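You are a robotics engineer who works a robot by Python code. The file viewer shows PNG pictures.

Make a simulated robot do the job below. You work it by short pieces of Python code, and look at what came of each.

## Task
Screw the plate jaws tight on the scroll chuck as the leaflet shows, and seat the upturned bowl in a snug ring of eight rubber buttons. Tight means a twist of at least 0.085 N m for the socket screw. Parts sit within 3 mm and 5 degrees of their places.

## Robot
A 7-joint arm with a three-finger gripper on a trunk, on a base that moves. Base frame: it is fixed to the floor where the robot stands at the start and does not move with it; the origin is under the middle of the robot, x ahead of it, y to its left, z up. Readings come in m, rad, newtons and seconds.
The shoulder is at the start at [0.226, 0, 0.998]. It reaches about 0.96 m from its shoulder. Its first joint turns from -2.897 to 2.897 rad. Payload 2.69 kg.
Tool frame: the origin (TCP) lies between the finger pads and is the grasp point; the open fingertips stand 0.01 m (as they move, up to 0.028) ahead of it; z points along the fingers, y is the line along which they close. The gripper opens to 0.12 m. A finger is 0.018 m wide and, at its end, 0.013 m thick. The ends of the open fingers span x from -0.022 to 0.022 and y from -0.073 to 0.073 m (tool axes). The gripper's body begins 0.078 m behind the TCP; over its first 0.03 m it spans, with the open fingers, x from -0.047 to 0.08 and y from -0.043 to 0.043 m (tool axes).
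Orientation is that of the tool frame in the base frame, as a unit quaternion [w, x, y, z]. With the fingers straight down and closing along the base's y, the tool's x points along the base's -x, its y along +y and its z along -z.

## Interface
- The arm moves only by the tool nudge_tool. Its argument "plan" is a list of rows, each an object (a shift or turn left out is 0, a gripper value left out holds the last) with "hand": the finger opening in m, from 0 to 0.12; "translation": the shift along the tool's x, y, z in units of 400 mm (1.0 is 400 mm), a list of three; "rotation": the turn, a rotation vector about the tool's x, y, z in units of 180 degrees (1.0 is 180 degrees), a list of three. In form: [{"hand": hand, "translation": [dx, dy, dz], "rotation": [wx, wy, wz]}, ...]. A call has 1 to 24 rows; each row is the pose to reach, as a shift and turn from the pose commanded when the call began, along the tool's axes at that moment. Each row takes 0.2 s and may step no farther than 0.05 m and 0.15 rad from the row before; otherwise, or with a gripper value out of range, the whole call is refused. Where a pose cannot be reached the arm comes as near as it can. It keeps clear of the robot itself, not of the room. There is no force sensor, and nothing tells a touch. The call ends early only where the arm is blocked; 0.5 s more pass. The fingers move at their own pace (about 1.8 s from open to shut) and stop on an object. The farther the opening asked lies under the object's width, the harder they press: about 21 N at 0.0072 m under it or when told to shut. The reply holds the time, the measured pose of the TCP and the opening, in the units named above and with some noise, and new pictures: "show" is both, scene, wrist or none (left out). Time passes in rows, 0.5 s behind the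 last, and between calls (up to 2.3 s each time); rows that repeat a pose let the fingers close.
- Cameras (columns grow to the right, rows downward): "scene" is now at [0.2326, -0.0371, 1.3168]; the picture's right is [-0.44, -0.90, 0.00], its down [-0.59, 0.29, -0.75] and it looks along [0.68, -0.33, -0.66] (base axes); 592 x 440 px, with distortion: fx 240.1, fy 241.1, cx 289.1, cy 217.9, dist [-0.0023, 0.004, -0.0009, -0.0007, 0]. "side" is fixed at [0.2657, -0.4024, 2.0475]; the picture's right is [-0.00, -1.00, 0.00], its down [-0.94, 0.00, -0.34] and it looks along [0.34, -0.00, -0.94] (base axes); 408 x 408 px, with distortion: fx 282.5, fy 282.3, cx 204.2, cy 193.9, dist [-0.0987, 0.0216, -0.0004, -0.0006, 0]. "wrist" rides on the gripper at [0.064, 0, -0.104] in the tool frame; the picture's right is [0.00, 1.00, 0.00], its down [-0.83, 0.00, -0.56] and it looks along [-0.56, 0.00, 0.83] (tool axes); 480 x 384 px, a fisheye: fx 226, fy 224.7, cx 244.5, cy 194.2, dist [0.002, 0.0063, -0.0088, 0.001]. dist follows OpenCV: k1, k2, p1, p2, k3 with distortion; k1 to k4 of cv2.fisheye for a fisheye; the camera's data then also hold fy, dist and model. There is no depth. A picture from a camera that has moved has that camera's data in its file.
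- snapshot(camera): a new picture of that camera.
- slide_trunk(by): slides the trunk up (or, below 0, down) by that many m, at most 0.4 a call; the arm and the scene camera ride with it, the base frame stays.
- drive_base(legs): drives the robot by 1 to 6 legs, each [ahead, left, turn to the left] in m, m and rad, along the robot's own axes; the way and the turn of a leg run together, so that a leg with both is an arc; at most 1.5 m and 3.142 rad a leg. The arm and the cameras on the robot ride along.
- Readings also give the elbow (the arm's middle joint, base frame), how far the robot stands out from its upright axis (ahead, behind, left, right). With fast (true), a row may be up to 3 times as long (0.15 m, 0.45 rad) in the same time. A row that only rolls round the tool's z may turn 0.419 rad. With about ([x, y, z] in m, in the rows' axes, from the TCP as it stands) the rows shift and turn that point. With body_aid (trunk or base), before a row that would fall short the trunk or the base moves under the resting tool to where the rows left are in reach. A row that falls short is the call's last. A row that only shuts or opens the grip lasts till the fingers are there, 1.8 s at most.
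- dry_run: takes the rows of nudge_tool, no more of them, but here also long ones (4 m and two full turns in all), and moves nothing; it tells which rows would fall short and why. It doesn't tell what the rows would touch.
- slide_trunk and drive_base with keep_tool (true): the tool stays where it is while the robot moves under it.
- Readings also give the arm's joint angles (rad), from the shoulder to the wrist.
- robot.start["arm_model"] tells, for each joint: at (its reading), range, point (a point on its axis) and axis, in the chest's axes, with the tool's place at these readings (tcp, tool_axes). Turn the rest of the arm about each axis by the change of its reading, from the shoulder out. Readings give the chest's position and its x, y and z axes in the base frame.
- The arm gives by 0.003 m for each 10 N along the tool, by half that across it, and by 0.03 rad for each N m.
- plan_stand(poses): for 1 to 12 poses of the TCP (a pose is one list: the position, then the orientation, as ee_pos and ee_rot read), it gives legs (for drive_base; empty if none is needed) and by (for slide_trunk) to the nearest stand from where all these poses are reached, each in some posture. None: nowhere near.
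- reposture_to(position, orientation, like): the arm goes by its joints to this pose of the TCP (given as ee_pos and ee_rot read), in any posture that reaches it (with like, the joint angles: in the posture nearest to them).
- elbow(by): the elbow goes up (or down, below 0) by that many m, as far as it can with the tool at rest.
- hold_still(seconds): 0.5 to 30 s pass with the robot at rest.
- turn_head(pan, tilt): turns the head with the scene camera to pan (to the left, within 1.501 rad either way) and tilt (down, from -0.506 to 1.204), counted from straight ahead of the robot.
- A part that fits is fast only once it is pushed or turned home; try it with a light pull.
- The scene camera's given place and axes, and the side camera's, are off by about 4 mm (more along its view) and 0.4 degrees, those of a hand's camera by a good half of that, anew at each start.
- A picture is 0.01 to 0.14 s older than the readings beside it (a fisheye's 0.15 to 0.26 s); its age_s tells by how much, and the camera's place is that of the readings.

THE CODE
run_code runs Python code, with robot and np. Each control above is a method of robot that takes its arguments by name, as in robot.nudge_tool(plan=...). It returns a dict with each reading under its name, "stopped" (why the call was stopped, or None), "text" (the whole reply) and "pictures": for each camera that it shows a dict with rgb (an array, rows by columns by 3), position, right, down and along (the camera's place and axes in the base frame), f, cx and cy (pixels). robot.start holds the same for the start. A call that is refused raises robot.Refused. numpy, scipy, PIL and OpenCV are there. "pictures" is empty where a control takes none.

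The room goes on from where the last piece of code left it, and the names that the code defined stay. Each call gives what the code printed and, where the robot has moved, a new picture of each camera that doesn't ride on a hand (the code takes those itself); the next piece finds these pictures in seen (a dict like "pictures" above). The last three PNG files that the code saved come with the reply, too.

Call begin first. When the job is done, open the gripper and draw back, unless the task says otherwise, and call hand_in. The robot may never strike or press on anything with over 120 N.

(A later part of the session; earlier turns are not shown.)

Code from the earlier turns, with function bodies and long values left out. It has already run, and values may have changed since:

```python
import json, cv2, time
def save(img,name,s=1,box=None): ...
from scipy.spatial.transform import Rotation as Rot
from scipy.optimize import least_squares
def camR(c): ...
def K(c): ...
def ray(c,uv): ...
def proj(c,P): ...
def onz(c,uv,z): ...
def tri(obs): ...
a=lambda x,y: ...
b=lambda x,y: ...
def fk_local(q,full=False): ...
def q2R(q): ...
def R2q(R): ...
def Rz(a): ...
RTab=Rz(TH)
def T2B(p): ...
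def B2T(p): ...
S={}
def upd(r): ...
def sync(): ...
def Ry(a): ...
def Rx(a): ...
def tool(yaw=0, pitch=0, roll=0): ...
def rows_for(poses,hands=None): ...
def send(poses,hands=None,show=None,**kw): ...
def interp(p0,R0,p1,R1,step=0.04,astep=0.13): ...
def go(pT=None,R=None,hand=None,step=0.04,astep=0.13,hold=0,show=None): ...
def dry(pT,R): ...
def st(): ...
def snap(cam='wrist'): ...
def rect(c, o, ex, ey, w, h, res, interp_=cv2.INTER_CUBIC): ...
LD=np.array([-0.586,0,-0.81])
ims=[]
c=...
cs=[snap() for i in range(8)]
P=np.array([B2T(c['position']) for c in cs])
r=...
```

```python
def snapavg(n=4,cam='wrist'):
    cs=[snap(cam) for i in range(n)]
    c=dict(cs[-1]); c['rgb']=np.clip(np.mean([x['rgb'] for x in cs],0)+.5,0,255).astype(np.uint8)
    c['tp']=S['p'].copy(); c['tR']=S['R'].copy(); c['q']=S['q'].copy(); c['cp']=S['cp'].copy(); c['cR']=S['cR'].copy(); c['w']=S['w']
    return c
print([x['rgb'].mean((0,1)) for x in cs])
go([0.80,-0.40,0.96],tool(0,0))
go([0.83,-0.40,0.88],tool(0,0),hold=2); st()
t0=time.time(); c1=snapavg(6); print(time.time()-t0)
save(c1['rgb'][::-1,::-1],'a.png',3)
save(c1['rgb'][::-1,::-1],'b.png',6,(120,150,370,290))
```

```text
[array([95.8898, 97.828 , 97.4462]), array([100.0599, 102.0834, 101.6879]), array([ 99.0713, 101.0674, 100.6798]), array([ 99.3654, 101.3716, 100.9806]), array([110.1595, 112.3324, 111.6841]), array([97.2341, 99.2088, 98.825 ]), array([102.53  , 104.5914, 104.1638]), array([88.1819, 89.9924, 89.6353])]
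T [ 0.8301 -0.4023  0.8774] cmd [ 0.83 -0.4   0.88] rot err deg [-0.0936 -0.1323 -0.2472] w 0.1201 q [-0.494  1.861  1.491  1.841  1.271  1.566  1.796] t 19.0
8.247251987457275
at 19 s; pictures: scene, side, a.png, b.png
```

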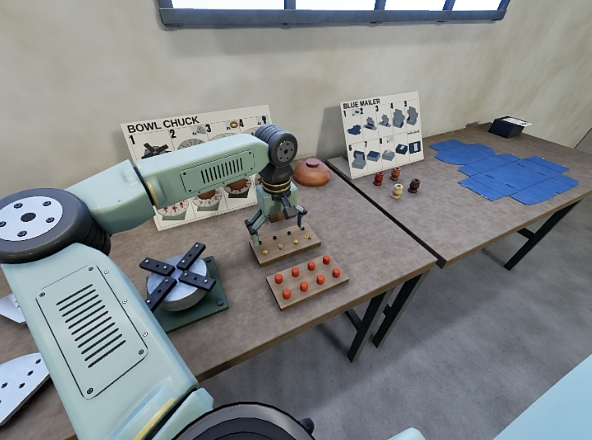

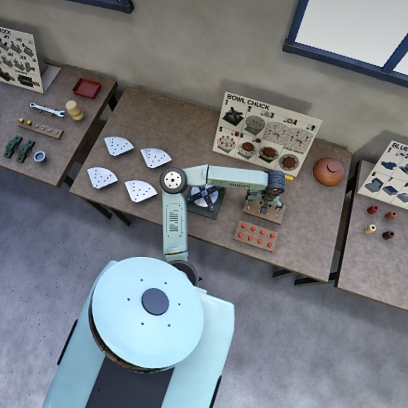

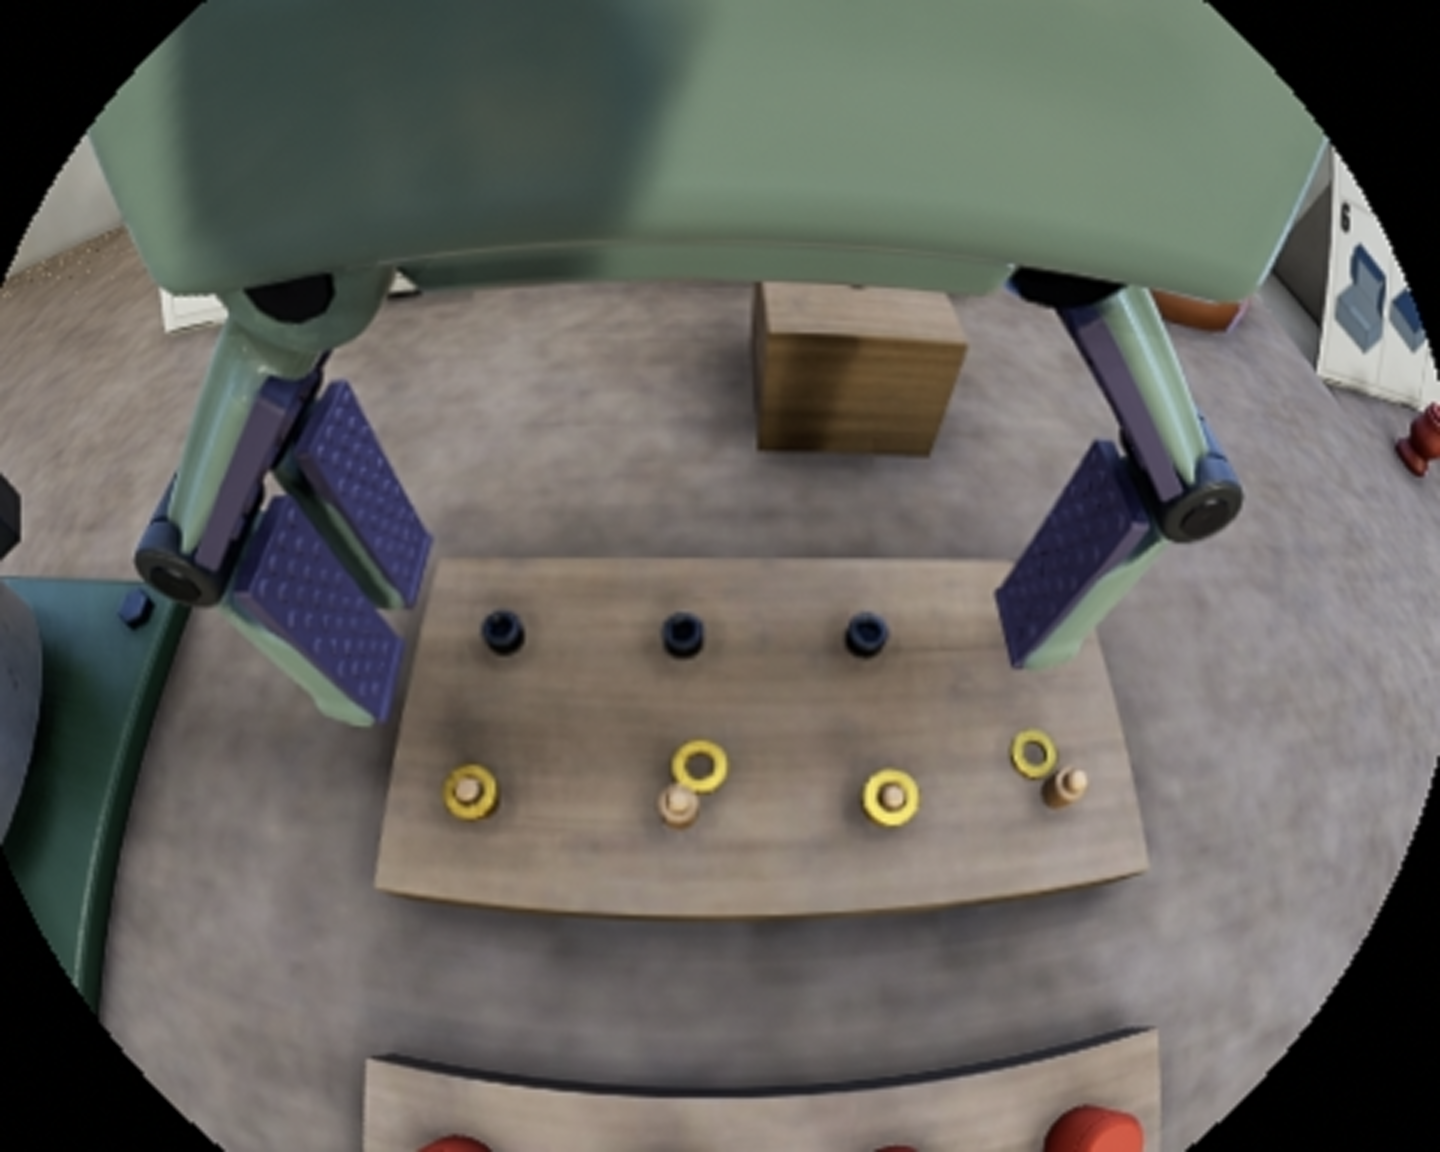

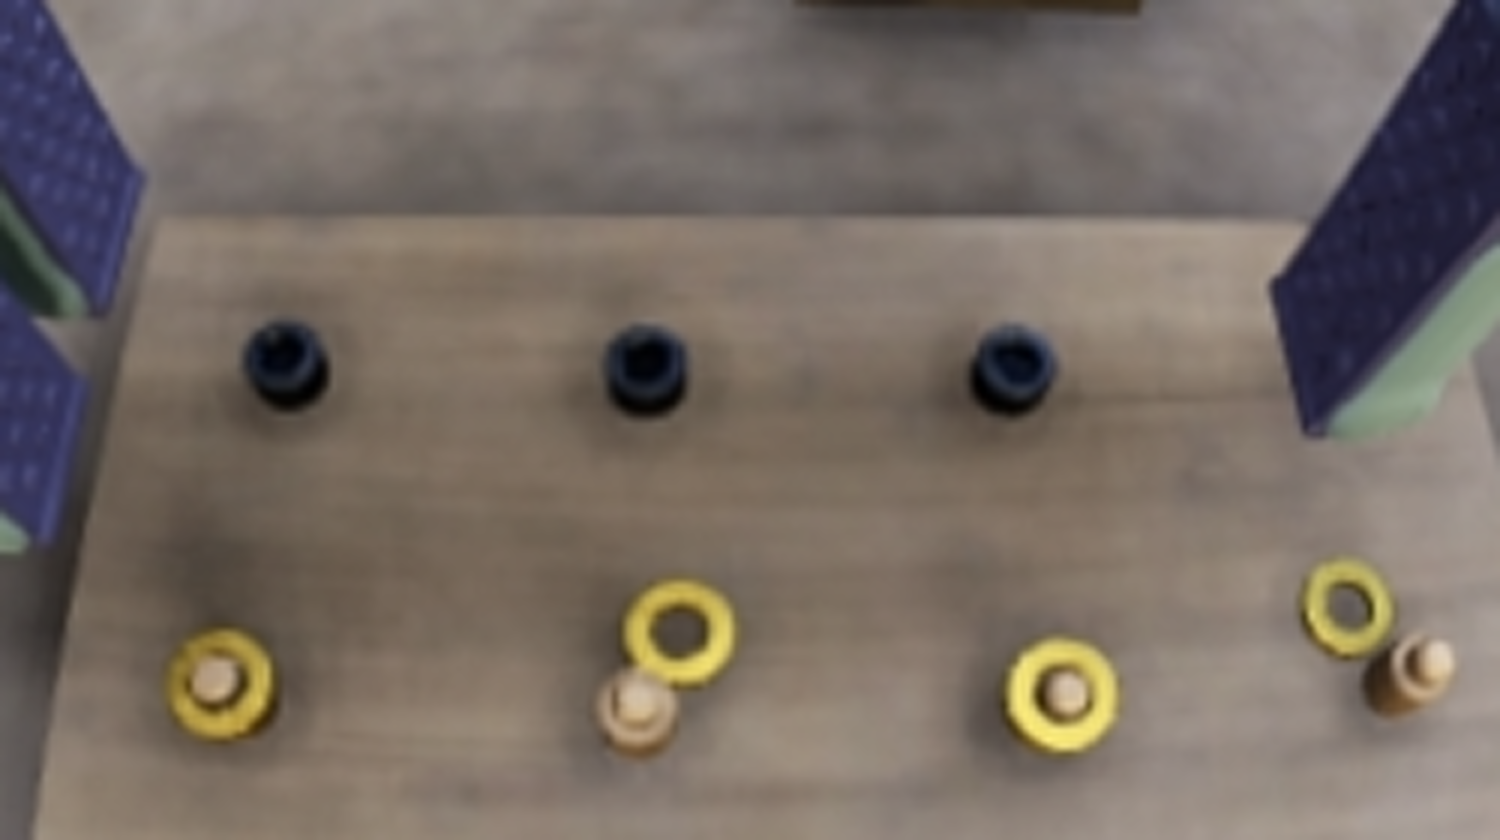

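```python
go([0.72,-0.41,0.90],tool(0,0),hold=1); st()
c2=snapavg(3)
save(c2['rgb'][::-1,::-1],'a.png',3)
go([0.80,-0.45,1.0],tool(0,10))
go([0.90,-0.45,0.97],tool(0,30),hold=1); st()
c3=snapavg(3)
save(c3['rgb'][::-1,::-1],'b.png',3)
go([0.90,-0.45,1.05],tool(0,20))
dry([1.03,-0.62,0.98],tool(-30,20))
```

```text
T [ 0.7199 -0.4107  0.8972] cmd [ 0.72 -0.41  0.9 ] rot err deg [-0.2806 -0.3967 -0.1148] w 0.1201 q [-0.527  1.887  1.349  2.136  1.194  1.58   1.506] t 20.0
T [ 0.8991 -0.4515  0.968 ] cmd [ 0.9  -0.45  0.97] rot err deg [-0.1884  0.2321 -0.0122] w 0.1201 q [-0.382  1.915  1.363  1.833  1.703  1.618  1.682] t 22.4
every row is in reach
at 23 s; pictures: scene, side, a.png, b.png
```

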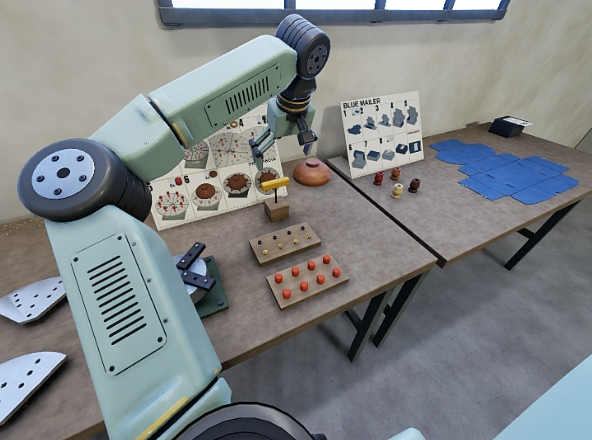

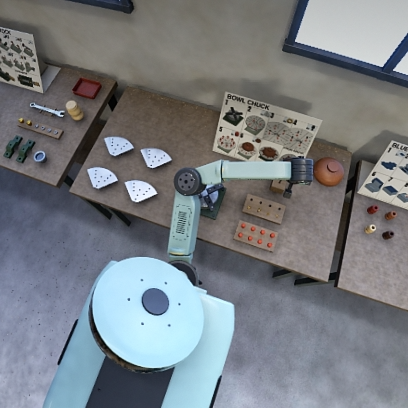

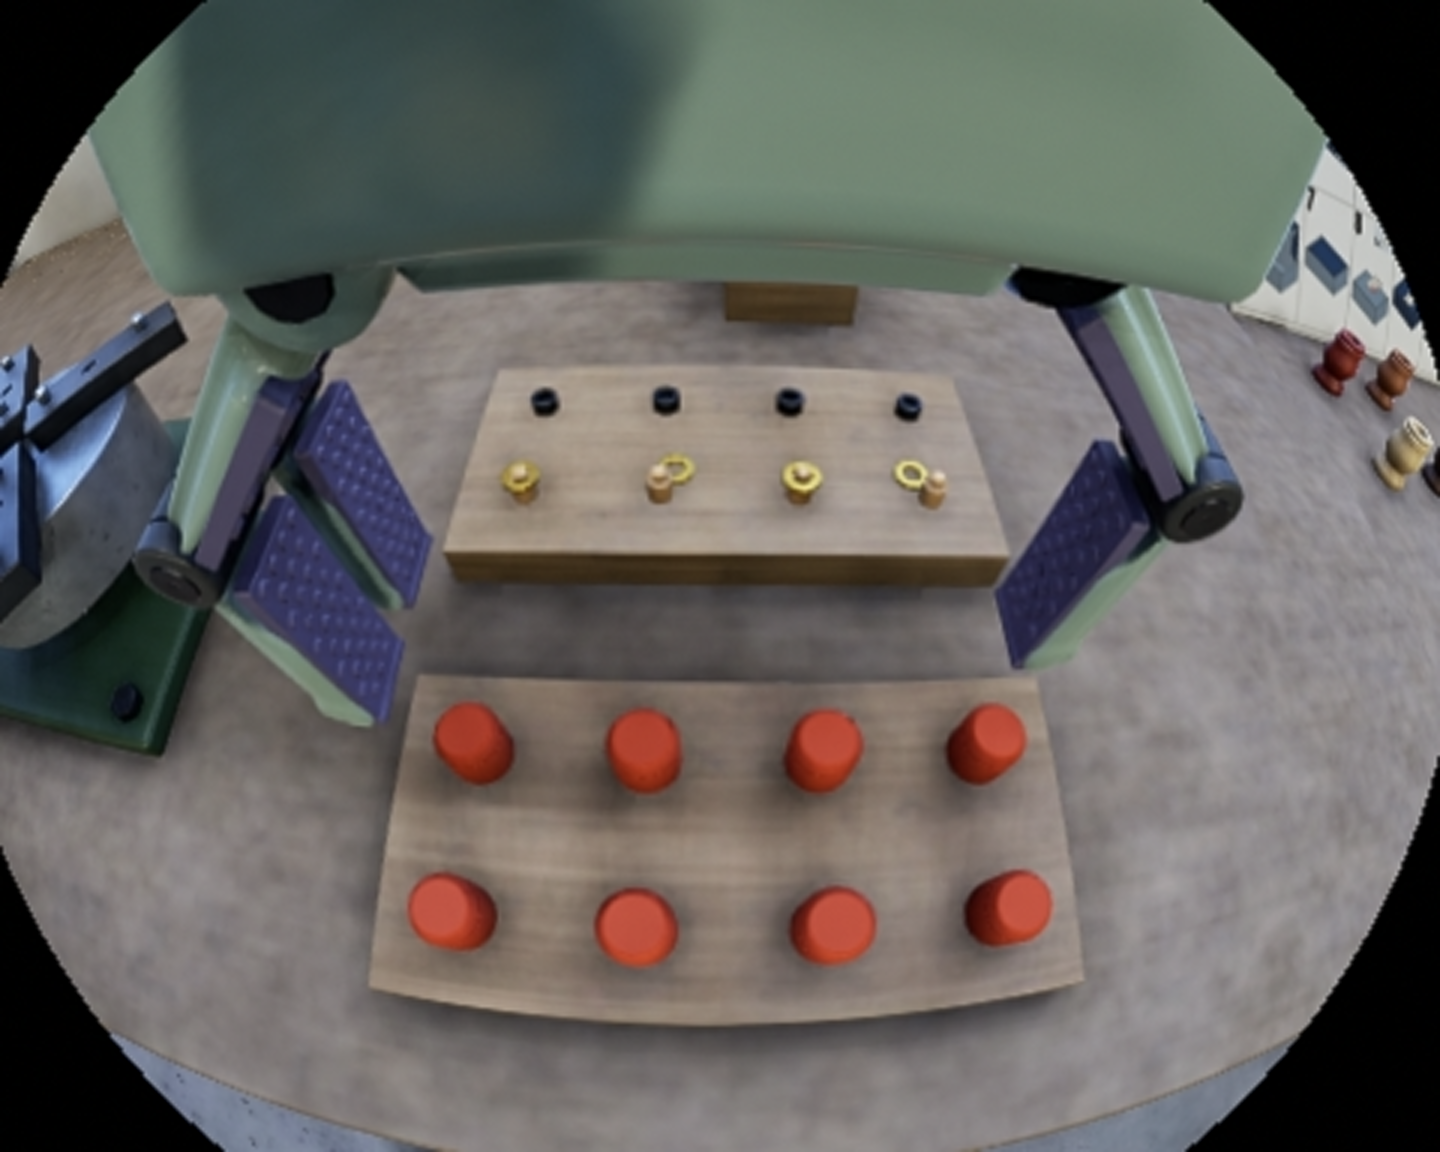

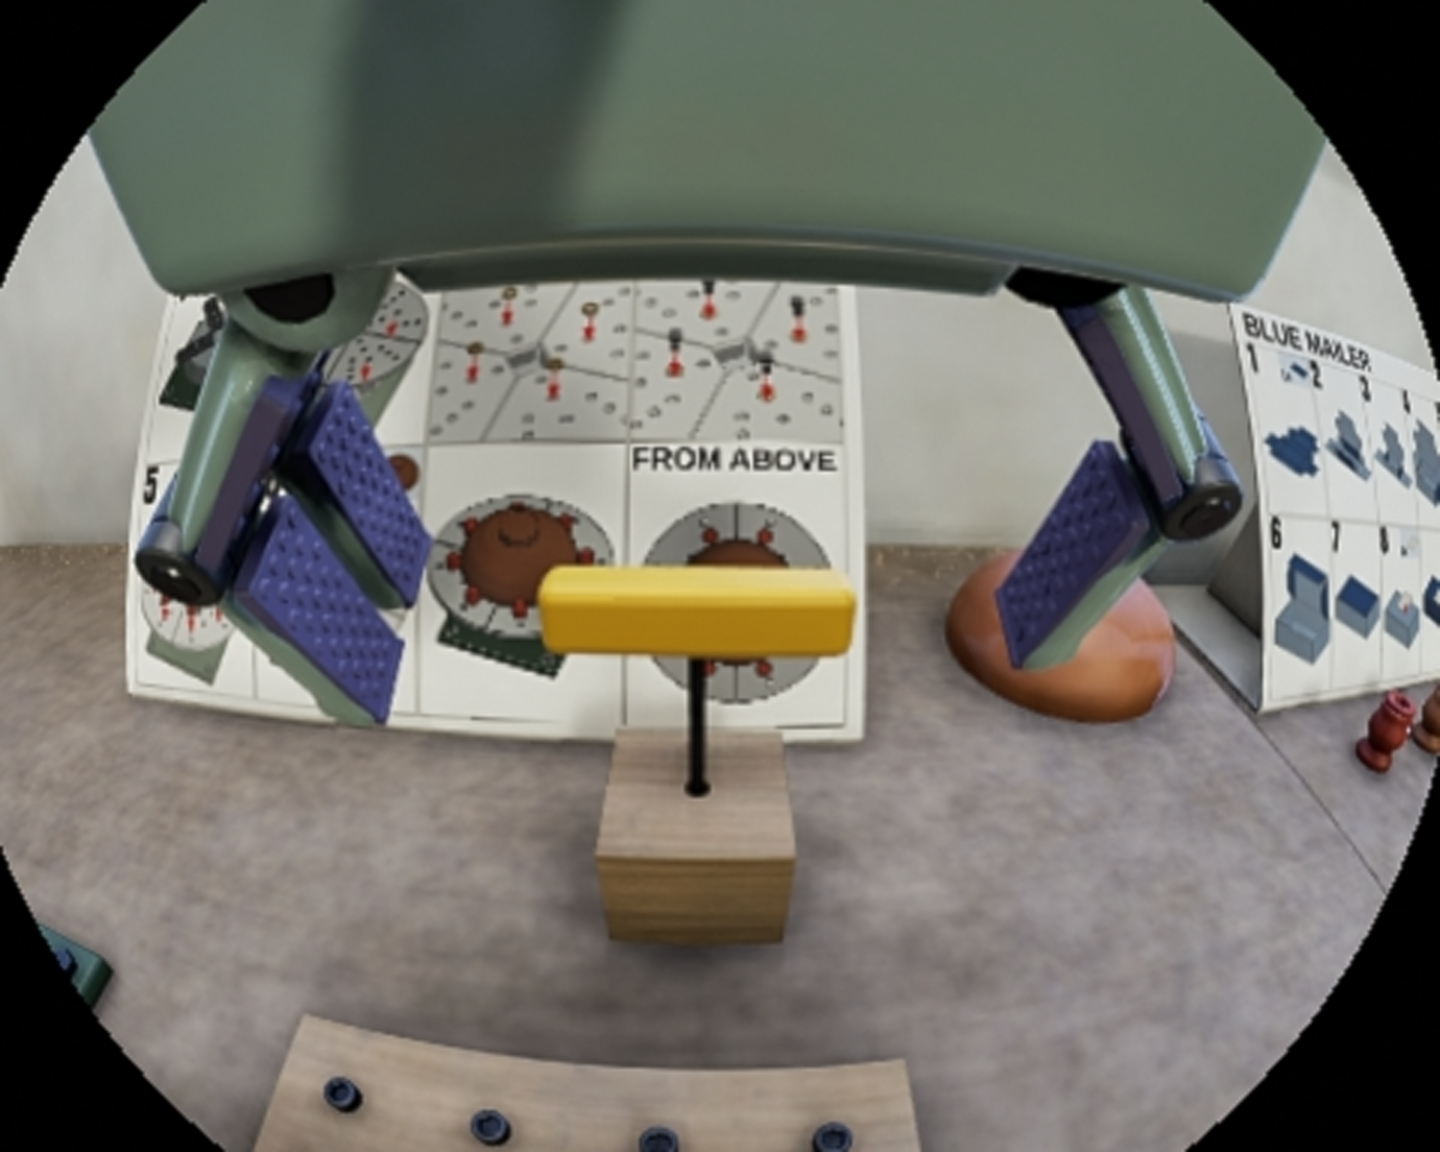

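```python
go([1.05,-0.64,0.98],tool(-25,20),hold=1); st()
cb1=snapavg(2)
save(cb1['rgb'][::-1,::-1],'a.png',3)
go([0.90,-0.45,1.06],tool(0,20))
go([0.80,-0.15,1.04],tool(0,10))
dry([0.72,0.08,0.93],tool(0,20))
go([0.70,0.14,0.93],tool(0,10),hold=1); st()
cp1=snapavg(2)
save(cp1['rgb'][::-1,::-1],'b.png',3)
r=robot.turn_head(pan=0.6,tilt=0.75); upd(r)
save(r['pictures']['scene']['rgb'],'c.png',2)
```

```text
off by [-0.0114  0.0134  0.0029] 
 t: 25.1
ee_pos: [0.7707, -0.9367, 0.9829]
ee_rot: [0.161, 0.361, 0.916, -0.065]
gripper_width: 0.1201
joint angles: [0.51, 1.874, 1.646, 0.227, 1.536, 1.518, 2.829]
elbow: [0.5165, -0.5945, 1.0991]
out of reach, approached as far as the arm can: row 7 (row 7: the arm is stretched; short by 0.019 m and 0.035 rad)
joints allow a turn about the tool's z of: [0.175, -5.76]
trunk travel left (down, up): [-0.575, 0.038]
robot x, y, heading: [0.0945, -0.242, -0.326]
stands out: [0.912, 0.306, 0.306, 0.51]
chest position: [0.2183, -0.2837, 0.9959]
chest axes: [[0.9462, -0.3237, 0.0], [0.3237, 0.9462, -0.0003], [0.0001, 0.0002, 1.0]]
head pan, tilt: [-0.45, 0.719]
Traceback (most recent call last):
  File "code11", line 2, in <module>
    go([1.05,-0.64,0.98],tool(-25,20),hold=1); st()
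    ~~^^^^^^^^^^^^^^^^^^^^^^^^^^^^^^^^^^^^^^^
  File "code5", line 38, in go
    if S['bad']: raise RuntimeError('move fell short')
                 ^^^^^^^^^^^^^^^^^^^^^^^^^^^^^^^^^^^^^
RuntimeError: move fell short
at 25 s; pictures: scene, side
```

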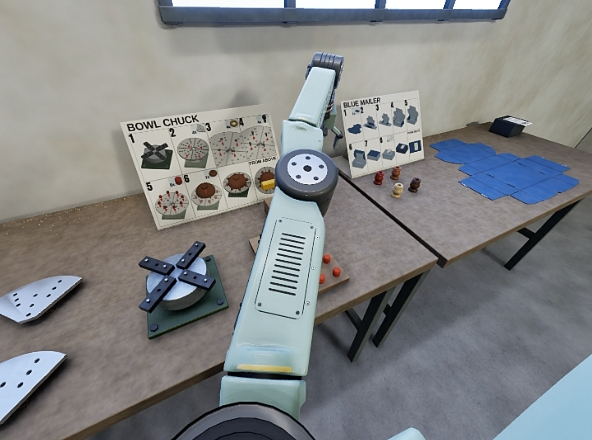

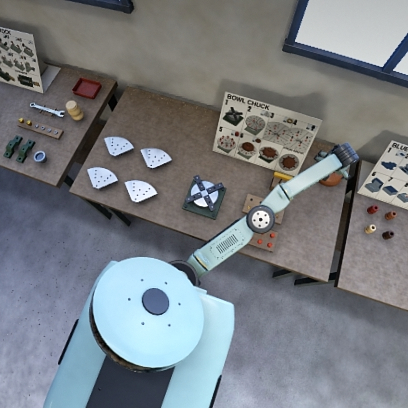

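```python
sync()
cb1=snapavg(2)
save(cb1['rgb'][::-1,::-1],'a.png',3)
go([0.90,-0.45,1.06],tool(0,20)); st(); sync()
go([0.80,-0.15,1.04],tool(0,10)); st(); sync()
go([0.70,0.14,0.95],tool(20,10),hold=1); st()
cp1=snapavg(2)
save(cp1['rgb'][::-1,::-1],'b.png',3)
r=robot.turn_head(pan=0.6,tilt=0.75); upd(r)
```

```text
T [ 0.8978 -0.4501  1.0608] cmd [ 0.9  -0.45  1.06] rot err deg [-0.0863 -0.2193  0.2613] w 0.1201 q [-0.319  2.046  1.281  1.534  1.436  1.751  1.873] t 27.0
T [ 0.799  -0.1518  1.0438] cmd [ 0.8  -0.15  1.04] rot err deg [0.0511 0.1146 0.1516] w 0.1201 q [-1.176  1.888  0.981  1.972  1.164  1.847  2.196] t 29.4
T [0.7005 0.1422 0.9505] cmd [0.7  0.14 0.95] rot err deg [-0.0336  0.0048 -0.2075] w 0.1201 q [-1.873  1.71   1.162  1.979  1.354  1.73   2.642] t 31.9
at 34 s; pictures: scene, side, a.png, b.png
```

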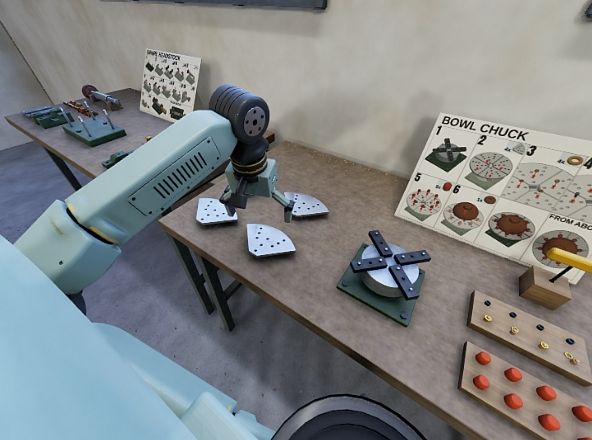

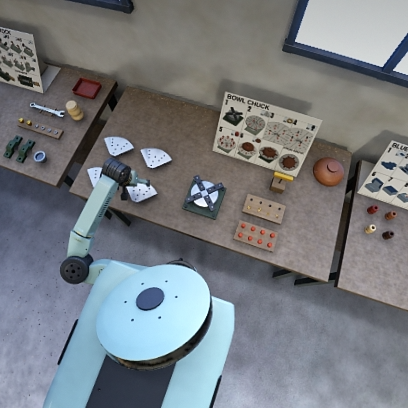

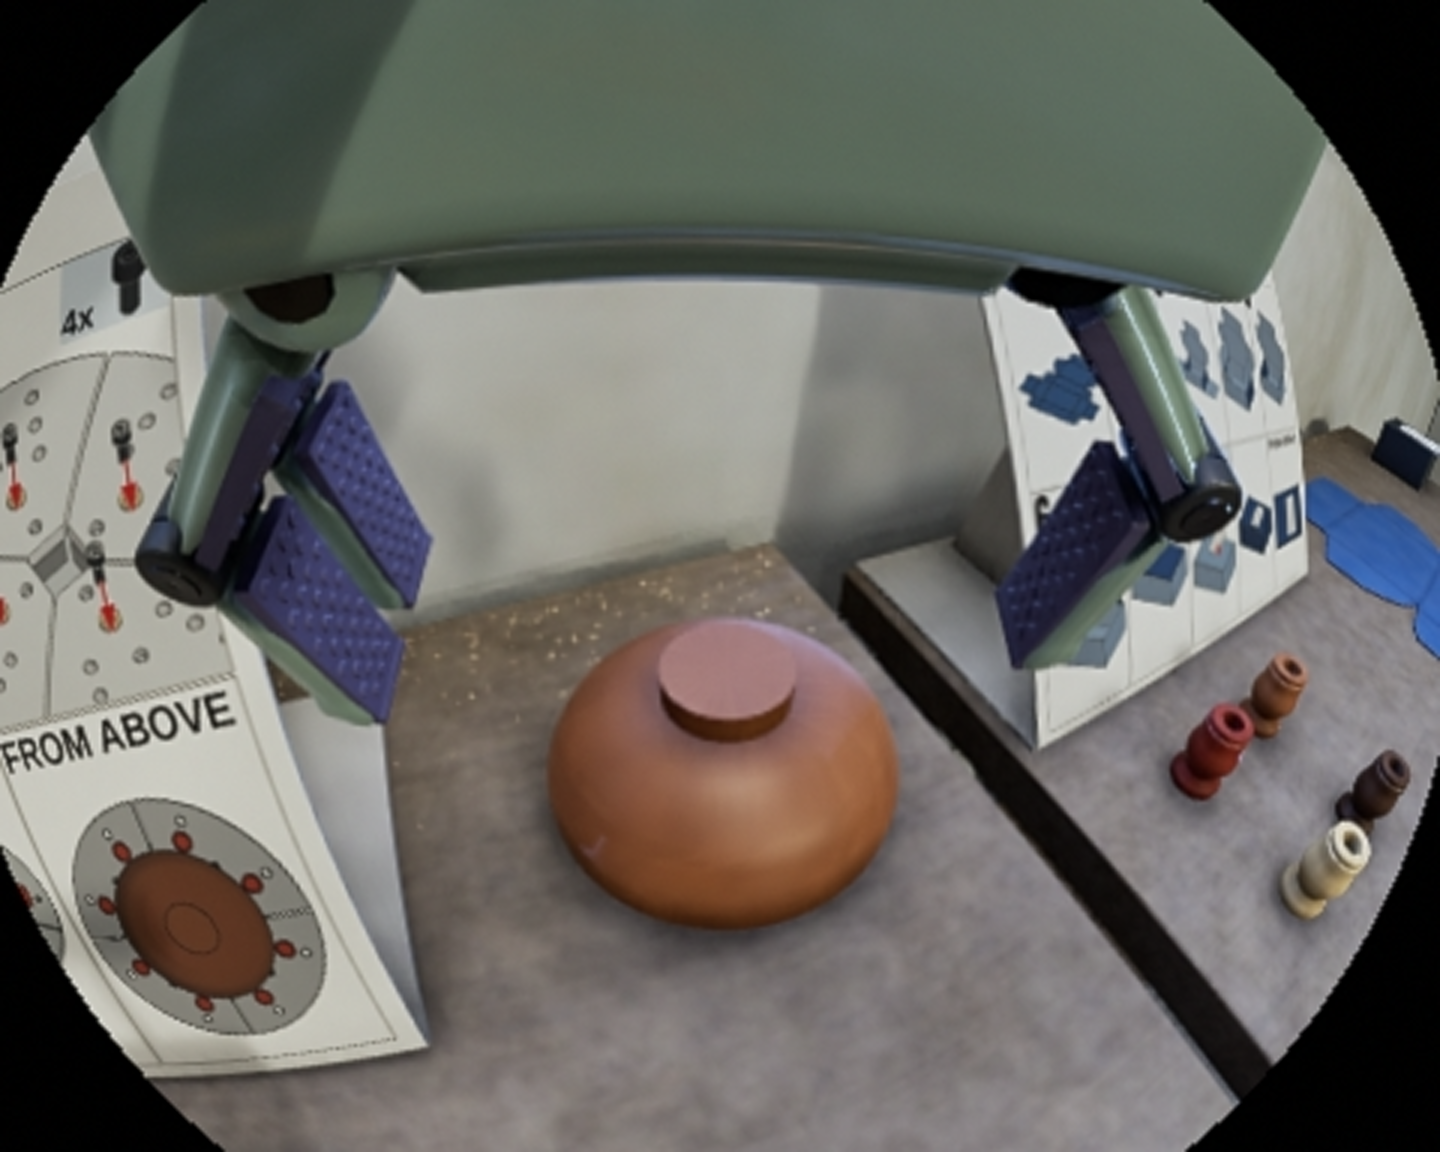

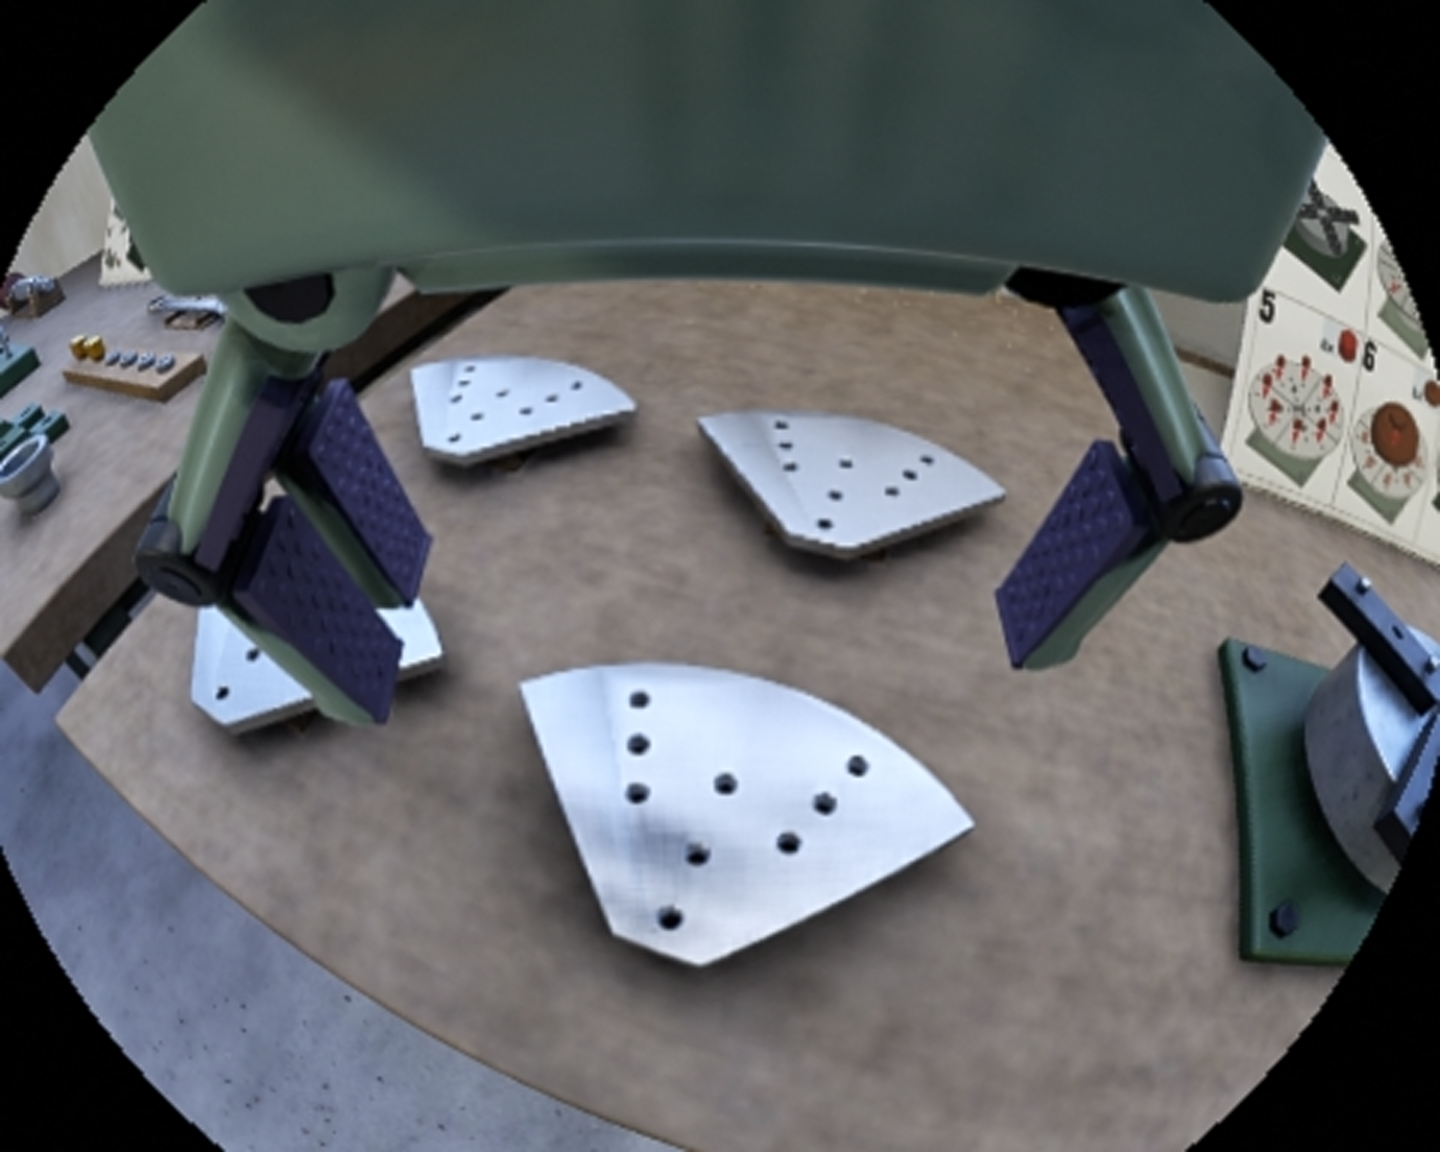

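```python
def fgo(pT=None,R=None,**kw):
    sync(); return go(pT,R,**kw)
def yawgo(pT,yaw,pitch=0,roll=0,**kw):
    return fgo(pT,tool(yaw,pitch,roll),**kw)
cal=[cp1]
PC=np.array([0.72,0.14,0.83])
def view(yaw,pitch,d,off=(0,0),roll=0,n=1,C=None):
    C=PC if C is None else C
    R=tool(yaw,pitch,roll); RT=RTab.T@R
    p=C-RT@np.array([off[0],off[1],d])
    fgo(p,R,hold=3); c=snapavg(n); return c
for args in [(30,0,0.06,(0.01,0)),(30,-15,0.09,(0.02,0.02)),(75,0,0.07,(0.01,-0.01)),(120,0,0.05,(0.02,0.0)),(120,20,0.10,(0.02,0.0)),(165,0,0.07,(0.0,0.01)),(210,0,0.06,(0.02,0.0)),(210,-15,0.13,(0.03,0.0)),(255,0,0.07,(0.01,0.0)),(300,0,0.06,(0.02,0.0))]:
    cal.append(view(*args)); st()
def mosaic(ims,nc):
    h=max(i.shape[0] for i in ims); w=max(i.shape[1] for i in ims)
    nr=(len(ims)+nc-1)//nc; M=np.zeros((nr*h,nc*w,3),np.uint8)
    for k,i in enumerate(ims): M[k//nc*h:k//nc*h+i.shape[0],k%nc*w:k%nc*w+i.shape[1]]=i
    return M
def top(c,o,w,res,h=None): return rect(c,o,[0,-1,0],[-1,0,0],w,h or w,res)
save(mosaic([top(c,[0.72,0.14,0.835],0.2,0.0005) for c in cal],4),'a.png')
```

```text
T [0.7297 0.1431 0.8878] cmd [0.7287 0.145  0.89  ] rot err deg [0.36   0.0397 0.2329] w 0.1201 q [-1.723  1.709  1.346  1.855  1.377  1.747  2.461] t 34.6
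T [0.7683 0.1444 0.9119] cmd [0.7669 0.144  0.9118] rot err deg [-0.3132 -0.0117 -0.4387] w 0.1201 q [-1.482  1.859  1.513  1.482  1.145  1.874  2.587] t 35.9
T [0.7133 0.1533 0.9013] cmd [0.7129 0.1522 0.9   ] rot err deg [0.162  0.0063 0.3995] w 0.1201 q [-1.805  1.904  1.447  1.857  1.218  1.592  1.758] t 38.0
T [0.708  0.1555 0.8786] cmd [0.71   0.1573 0.88  ] rot err deg [-0.1074  0.0397  0.0735] w 0.1201 q [-1.817  1.899  1.499  1.878  1.237  1.539  0.99 ] t 39.9
T [0.7291 0.1264 0.9317] cmd [0.7277 0.1267 0.9308] rot err deg [-0.0161 -0.073   0.0675] w 0.1201 q [-1.616  1.962  1.419  1.909  1.393  1.831  0.764] t 41.6
T [0.7234 0.1529 0.8999] cmd [0.7226 0.1497 0.9   ] rot err deg [ 0.0044 -0.1145 -0.1008] w 0.1201 q [-1.766  1.838  1.407  1.834  1.269  1.653  0.169] t 43.7
T [0.7029 0.1297 0.8908] cmd [0.7027 0.13   0.89  ] rot err deg [ 0.1123  0.304  -0.1093] w 0.1201 q [-1.833  1.908  1.447  1.951  1.215  1.562 -0.649] t 45.8
T [0.665  0.1075 0.9458] cmd [0.6658 0.1087 0.9478] rot err deg [-0.0509 -0.1559 -0.0307] w 0.1201 q [-2.082  1.852  1.166  2.208  1.274  1.51  -0.723] t 47.3
T [0.7188 0.1311 0.9019] cmd [0.7174 0.1303 0.9   ] rot err deg [ 0.0652  0.4079 -0.0116] w 0.1201 q [-1.787  1.909  1.433  1.901  1.208  1.59  -1.436] t 49.4
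T [0.7288 0.1232 0.8895] cmd [0.73   0.1227 0.89  ] rot err deg [-0.4135 -0.458   0.1616] w 0.1201 q [-1.768  1.92   1.47   1.908  1.203  1.538 -2.241] t 51.5
at 52 s; pictures: scene, side, a.png
```

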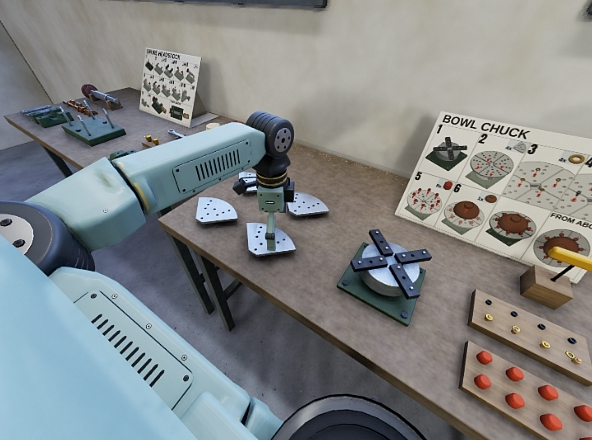

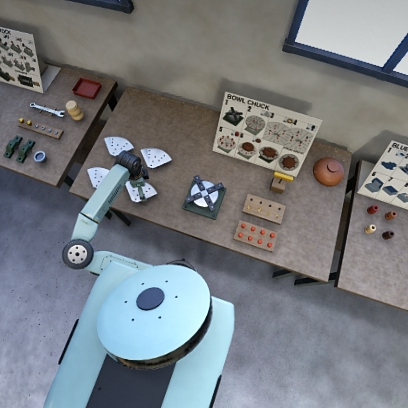

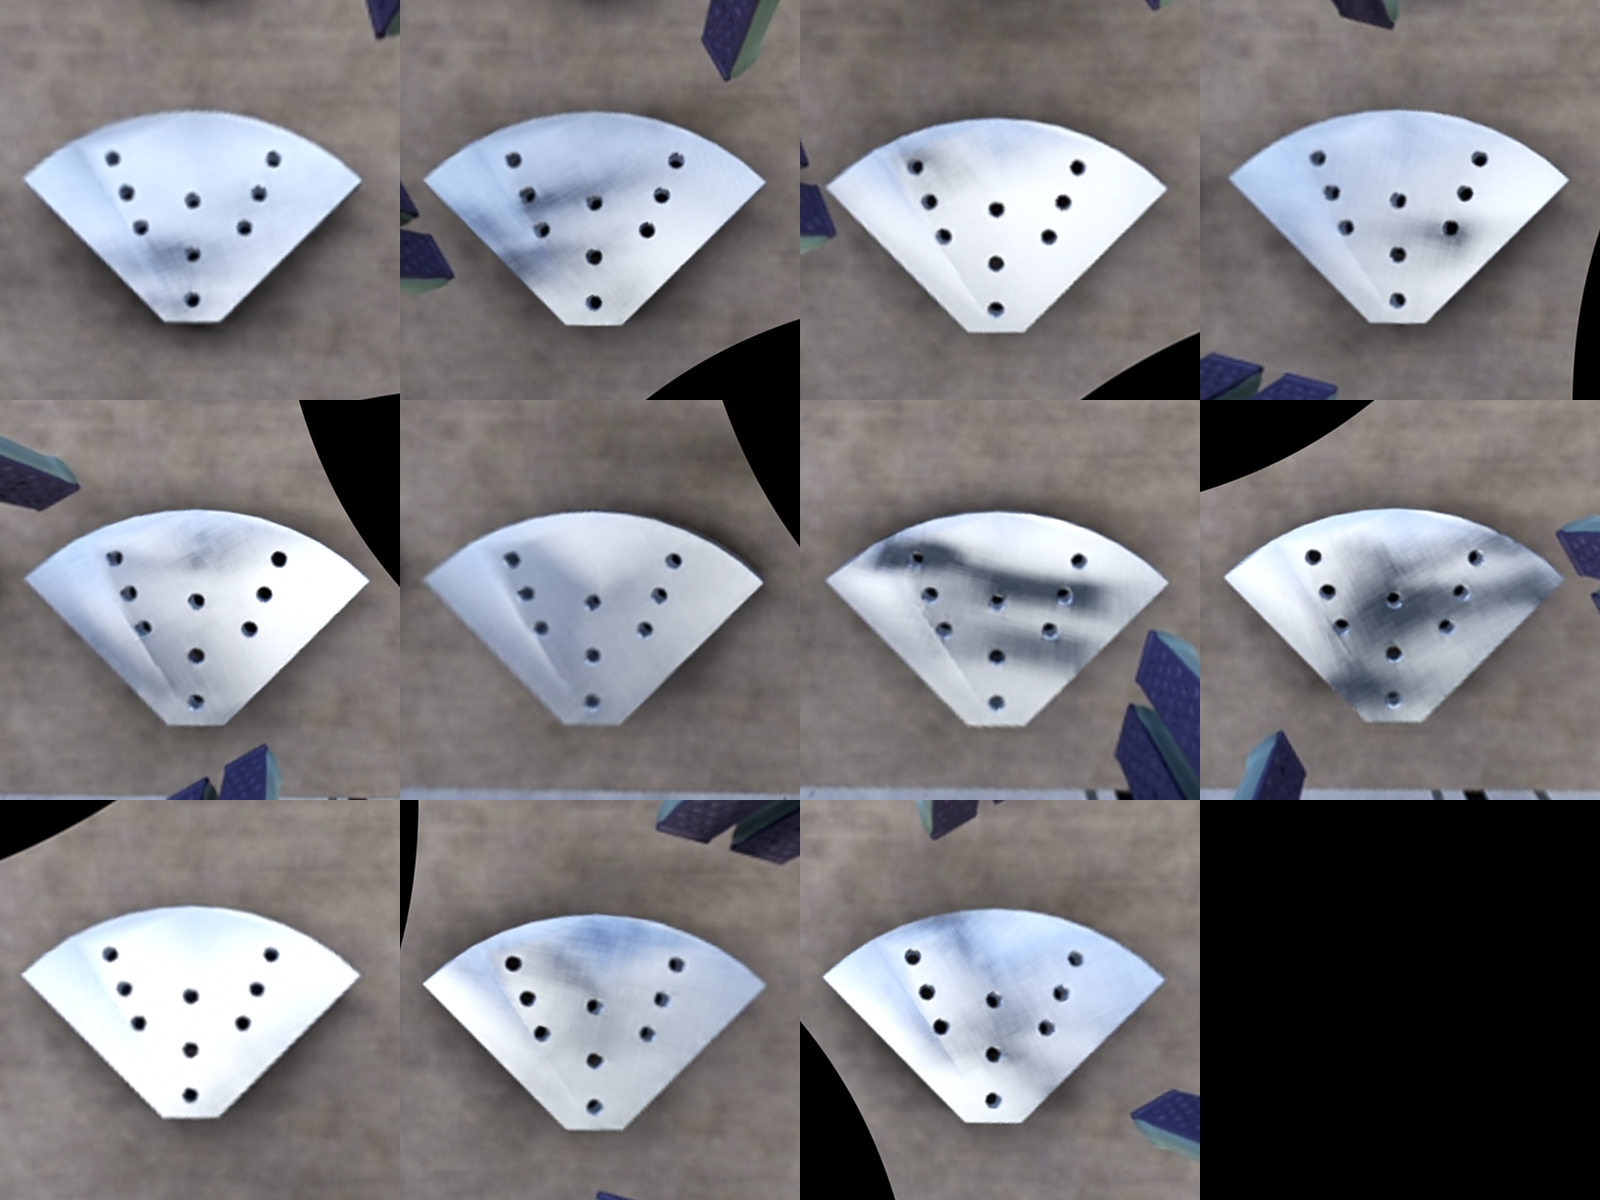

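```python
from scipy import ndimage as ndi
def orth(R):
    u,_,v=np.linalg.svd(R); return u@v
# given mount (camera in tool frame)
allc=cal+[c1,c2,c3]
Ms=np.array([c['tR'].T@(c['position']-c['tp']) for c in allc]); print(Ms.mean(0)*1e3,Ms.std(0)*1e3)
MRs=Rot.from_matrix([orth(c['tR'].T@camR(c)) for c in allc]); MRg=MRs.mean().as_matrix(); print(MRg, np.degrees((MRs*MRs.mean().inv()).as_rotvec().std(0)))
Mtg=Ms.mean(0)
def toolpose(c):
    R=orth(camR(c))@MRg.T; return np.array(c['position'])-R@Mtg,R
for c in allc:
    p,R=toolpose(c); print((p-c['tp'])*1e3, np.degrees(Rot.from_matrix(R@c['tR'].T).as_rotvec()))
def gray(im): return im.astype(np.float32).mean(2)
def pix2T(o,w,res,xy,h=None):
    nx=int(round(w/res)); ny=int(round((h or w)/res))
    return np.array([o[0]-(xy[1]-(ny-1)/2)*res,o[1]-(xy[0]-(nx-1)/2)*res,o[2]])
H0=np.array([[192,299],[192,254],[192,200],[140,227],[126,192],[112,158],[244,227],[258,193],[273,158]],float)
obs=[]
for i,c in enumerate(cal):
    g=gray(top(c,[0.72,0.14,0.835],0.2,0.0005))
    d=ndi.gaussian_filter(g,12)-ndi.gaussian_filter(g,3)
    best=max(((ndi.map_coordinates(d,[H0[:,1]+dy,H0[:,0]+dx],order=1).sum(),dx,dy) for dx in range(-14,15) for dy in range(-14,15)))
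    for j,h in enumerate(H0):
        x,y=int(h[0]+best[1]),int(h[1]+best[2])
        p=g[y-11:y+12,x-11:x+12]; Y,X=np.mgrid[-11:12,-11:12]; rr=np.hypot(X,Y)
        bg=np.median(p[(rr>9)&(rr<11.5)]); w=np.clip((bg-p)/bg-0.12,0,0.25)*(rr<9.5)
        xy=(x+(w*X).sum()/w.sum(),y+(w*Y).sum()/w.sum())
        obs.append((i,j,proj(c,T2B(pix2T([0.72,0.14,0.835],0.2,0.0005,xy)))))
def recam(c,x):
    p,R=c['_tp'] if '_tp' in c else toolpose(c)
    c['_tp']=(p,R)
    Rc=R@Rot.from_rotvec(x[3:6]).as_matrix()@MRg
    d=dict(c); d['position']=p+R@(Mtg+x[:3]); d['right'],d['down'],d['along']=Rc.T
    return d
def res_(x):
    cs=[recam(c,x) for c in cal]; P=x[6:].reshape(-1,3)@RTab.T
    return np.concatenate([proj(cs[i],P[j])-uv for i,j,uv in obs])
x0=np.r_[np.zeros(6),np.array([pix2T([0.72,0.14,0.835],0.2,0.0005,h) for h in H0]).ravel()]
s=least_squares(res_,x0,x_scale=1e-3,loss='soft_l1',f_scale=0.5)
print(s.x[:3]*1e3,np.degrees(s.x[3:6]),s.fun.std()); print(s.x[6:].reshape(-1,3))
print(s.fun.reshape(len(cal),-1,2).mean(1))
HE=s.x[:6].copy(); HP=s.x[6:].reshape(-1,3)
```

```text
[  63.2872   -0.2557 -103.1842] [0.8687 1.5785 0.6895]
[[ 0.0046 -0.8314 -0.5557]
 [ 1.      0.0034  0.0032]
 [-0.0008 -0.5557  0.8314]] [0.0795 0.0862 0.0925]
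[ 1.1389  1.4126 -0.5267] [ 0.0813 -0.0153  0.0686]
[ 1.3977  0.9255 -0.1384] [-0.0616  0.0054 -0.175 ]
[0.8342 2.5025 1.218 ] [-0.0375 -0.0964  0.1505]
[ 1.2951 -1.0377 -0.8518] [-0.1218  0.0443  0.0377]
[2.5708 0.6884 0.237 ] [ 0.1047 -0.0578 -0.0156]
[2.1319 1.0189 0.2911] [-0.062 -0.029 -0.198]
[0.7421 0.0485 0.5477] [0.058  0.0182 0.0842]
[ 2.0723  0.5732 -1.5035] [-0.0945 -0.0621  0.0089]
[0.6445 0.9697 0.0633] [ 0.0085 -0.0388  0.0153]
[-1.4784  1.4267  0.7887] [ 0.062  -0.0299  0.0238]
[ 1.8086  0.6847 -0.4925] [ 0.0086 -0.2056 -0.0936]
[ 0.6011  1.8642 -0.1148] [0.0748 0.1432 0.0559]
[0.444  0.0461 0.2845] [-0.0584 -0.1003  0.1104]
[0.023  1.7815 0.2934] [-0.0225 -0.1299 -0.0482]
[-4.1982 -0.7145  1.977 ] [-0.338   0.3169  0.4404] 1.004232715083289
[[0.672  0.143  0.8416]
 [0.6936 0.1427 0.8414]
 [0.7194 0.1425 0.8411]
 [0.7067 0.1674 0.8413]
 [0.7231 0.1739 0.8413]
 [0.7397 0.1803 0.8415]
 [0.706  0.1177 0.8417]
 [0.7224 0.1108 0.8411]
 [0.7386 0.1037 0.8417]]
[[-1.4817 -0.0909]
 [-0.0844 -0.0364]
 [-0.6713  0.4776]
 [ 0.6999  1.271 ]
 [-0.1584 -0.0057]
 [ 0.4067  0.1617]
 [ 0.0768  0.1018]
 [ 0.1986  0.9516]
 [ 0.2155 -0.3846]
 [ 3.3286 -1.0641]
 [-1.0449 -0.8487]]
at 52 s; pictures: none, as the robot has not moved
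```

```python
for mode in ['cam','ee','eepos+camrot','campos+eerot']:
    for c in cal:
        p,R=toolpose(c)
        c['_tp']={'cam':(p,R),'ee':(c['tp'],c['tR']),'eepos+camrot':(c['tp'],R),'campos+eerot':(p,c['tR'])}[mode]
    s=least_squares(res_,x0,x_scale=1e-3,loss='soft_l1',f_scale=0.5)
    print(mode,s.x[:3]*1e3,np.degrees(s.x[3:6]),s.fun.std(),s.x[6:9])
    print(s.fun.reshape(len(cal),-1,2).mean(1).T)
for i in range(10):
    r=upd(robot.hold_still(seconds=0.5 if i<5 else 3)); c=snap(); p,R=toolpose(c)
    print(r['t'],B2T(S['p'])*1e3,B2T(p)*1e3,np.degrees(Rot.from_matrix(R@S['cR'].T).as_rotvec()),r['ee_rot'],r['chest position'],r['robot x, y, heading'],S['q'])
```

```text
cam [-4.1982 -0.7145  1.977 ] [-0.338   0.3169  0.4404] 1.004232715083289 [0.672  0.143  0.8416]
[[-1.4817 -0.0844 -0.6713  0.6999 -0.1584  0.4067  0.0768  0.1986  0.2155  3.3286 -1.0449]
 [-0.0909 -0.0364  0.4776  1.271  -0.0057  0.1617  0.1018  0.9516 -0.3846 -1.0641 -0.8487]]
ee [ 0.1416  0.1809 -5.0932] [-0.1965 -0.5009  1.0972] 0.6975063439548025 [0.6691 0.1425 0.8429]
[[ 0.0031  0.0475  0.6329 -0.1091 -2.0583 -0.5368  0.8804  0.8159 -0.193  -0.0823 -0.0467]
 [-0.6749  0.1157  0.0456 -0.9288  0.2874  0.8303 -0.2795 -0.1268  0.3107  0.3531 -0.1566]]
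eepos+camrot [ 0.441   0.0882 -5.646 ] [-0.2129 -0.5536  1.07  ] 0.6967079169852285 [0.669  0.1426 0.843 ]
[[-0.1212  0.0942  0.8587 -0.0355 -2.0302 -0.4832  0.8171  0.7086 -0.1721  0.0085 -0.2189]
 [-0.6831  0.1765  0.0684 -0.734   0.2388  0.9456 -0.4076 -0.1443  0.3291  0.3378 -0.1618]]
campos+eerot [-4.4076 -0.4562  1.9948] [-0.2584  0.3772  0.4685] 0.9706466902813329 [0.672  0.143  0.8415]
[[-1.219  -0.0884 -0.8638  0.6944 -0.2296  0.3898  0.0688  0.2568  0.2325  3.2304 -0.8345]
 [-0.0657 -0.1271  0.4809  1.0799  0.0641  0.1229  0.2021  0.9318 -0.3896 -1.1438 -0.9201]]
52.0 [728.7326 123.2924 889.5   ] [730.1734 124.4067 889.0062] [-0.5336 -0.4986 -0.0038] [0.005, 0.639, 0.769, -0.002] [0.2174, -0.2833, 0.9923] [0.0945, -0.2421, -0.326] [-1.768  1.92   1.47   1.908  1.203  1.538 -2.241]
52.5 [728.7326 123.2924 889.5   ] [730.1652 124.4028 889.0056] [-0.5336 -0.4963 -0.0082] [0.005, 0.639, 0.769, -0.002] [0.2174, -0.2833, 0.9923] [0.0945, -0.2421, -0.326] [-1.768  1.92   1.47   1.908  1.203  1.538 -2.241]
53.0 [728.7326 123.2924 889.5   ] [730.1643 124.4049 889.0042] [-0.532  -0.4979 -0.011 ] [0.005, 0.639, 0.769, -0.002] [0.2174, -0.2833, 0.9923] [0.0945, -0.2421, -0.326] [-1.768  1.92   1.47   1.908  1.203  1.538 -2.241]
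53.5 [728.7326 123.2924 889.5   ] [730.1616 124.4033 889.0042] [-0.532  -0.4978 -0.0138] [0.005, 0.639, 0.769, -0.002] [0.2174, -0.2833, 0.9923] [0.0945, -0.2421, -0.326] [-1.768  1.92   1.47   1.908  1.203  1.538 -2.241]
54.1 [728.7326 123.2924 889.5   ] [730.1657 124.4024 889.006 ] [-0.5336 -0.4979 -0.0106] [0.005, 0.639, 0.769, -0.002] [0.2174, -0.2833, 0.9923] [0.0945, -0.2421, -0.326] [-1.768  1.92   1.47   1.908  1.203  1.538 -2.241]
57.1 [728.7326 123.2924 889.5   ] [730.1657 124.4024 889.006 ] [-0.5336 -0.4979 -0.0106] [0.005, 0.639, 0.769, -0.002] [0.2174, -0.2833, 0.9923] [0.0945, -0.2421, -0.326] [-1.768  1.92   1.47   1.908  1.203  1.538 -2.241]
60.1 [728.7326 123.2924 889.5   ] [730.163  124.4008 889.006 ] [-0.5336 -0.4978 -0.0134] [0.005, 0.639, 0.769, -0.002] [0.2174, -0.2833, 0.9923] [0.0945, -0.2421, -0.326] [-1.768  1.92   1.47   1.908  1.203  1.538 -2.241]
63.1 [728.7326 123.2924 889.5   ] [730.1657 124.4024 889.006 ] [-0.5336 -0.4979 -0.0106] [0.005, 0.639, 0.769, -0.002] [0.2174, -0.2833, 0.9923] [0.0945, -0.2421, -0.326] [-1.768  1.92   1.47   1.908  1.203  1.538 -2.241]
66.1 [728.7326 123.2924 889.5   ] [730.1657 124.4024 889.006 ] [-0.5336 -0.4979 -0.0106] [0.005, 0.639, 0.769, -0.002] [0.2174, -0.2833, 0.9923] [0.0945, -0.2421, -0.326] [-1.768  1.92   1.47   1.908  1.203  1.538 -2.241]
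69.1 [728.7326 123.2924 889.5   ] [730.1643 124.4049 889.0042] [-0.532  -0.4979 -0.011 ] [0.005, 0.639, 0.769, -0.002] [0.2174, -0.2833, 0.9923] [0.0945, -0.2421, -0.326] [-1.768  1.92   1.47   1.908  1.203  1.538 -2.241]
at 69 s; pictures: scene, side
```

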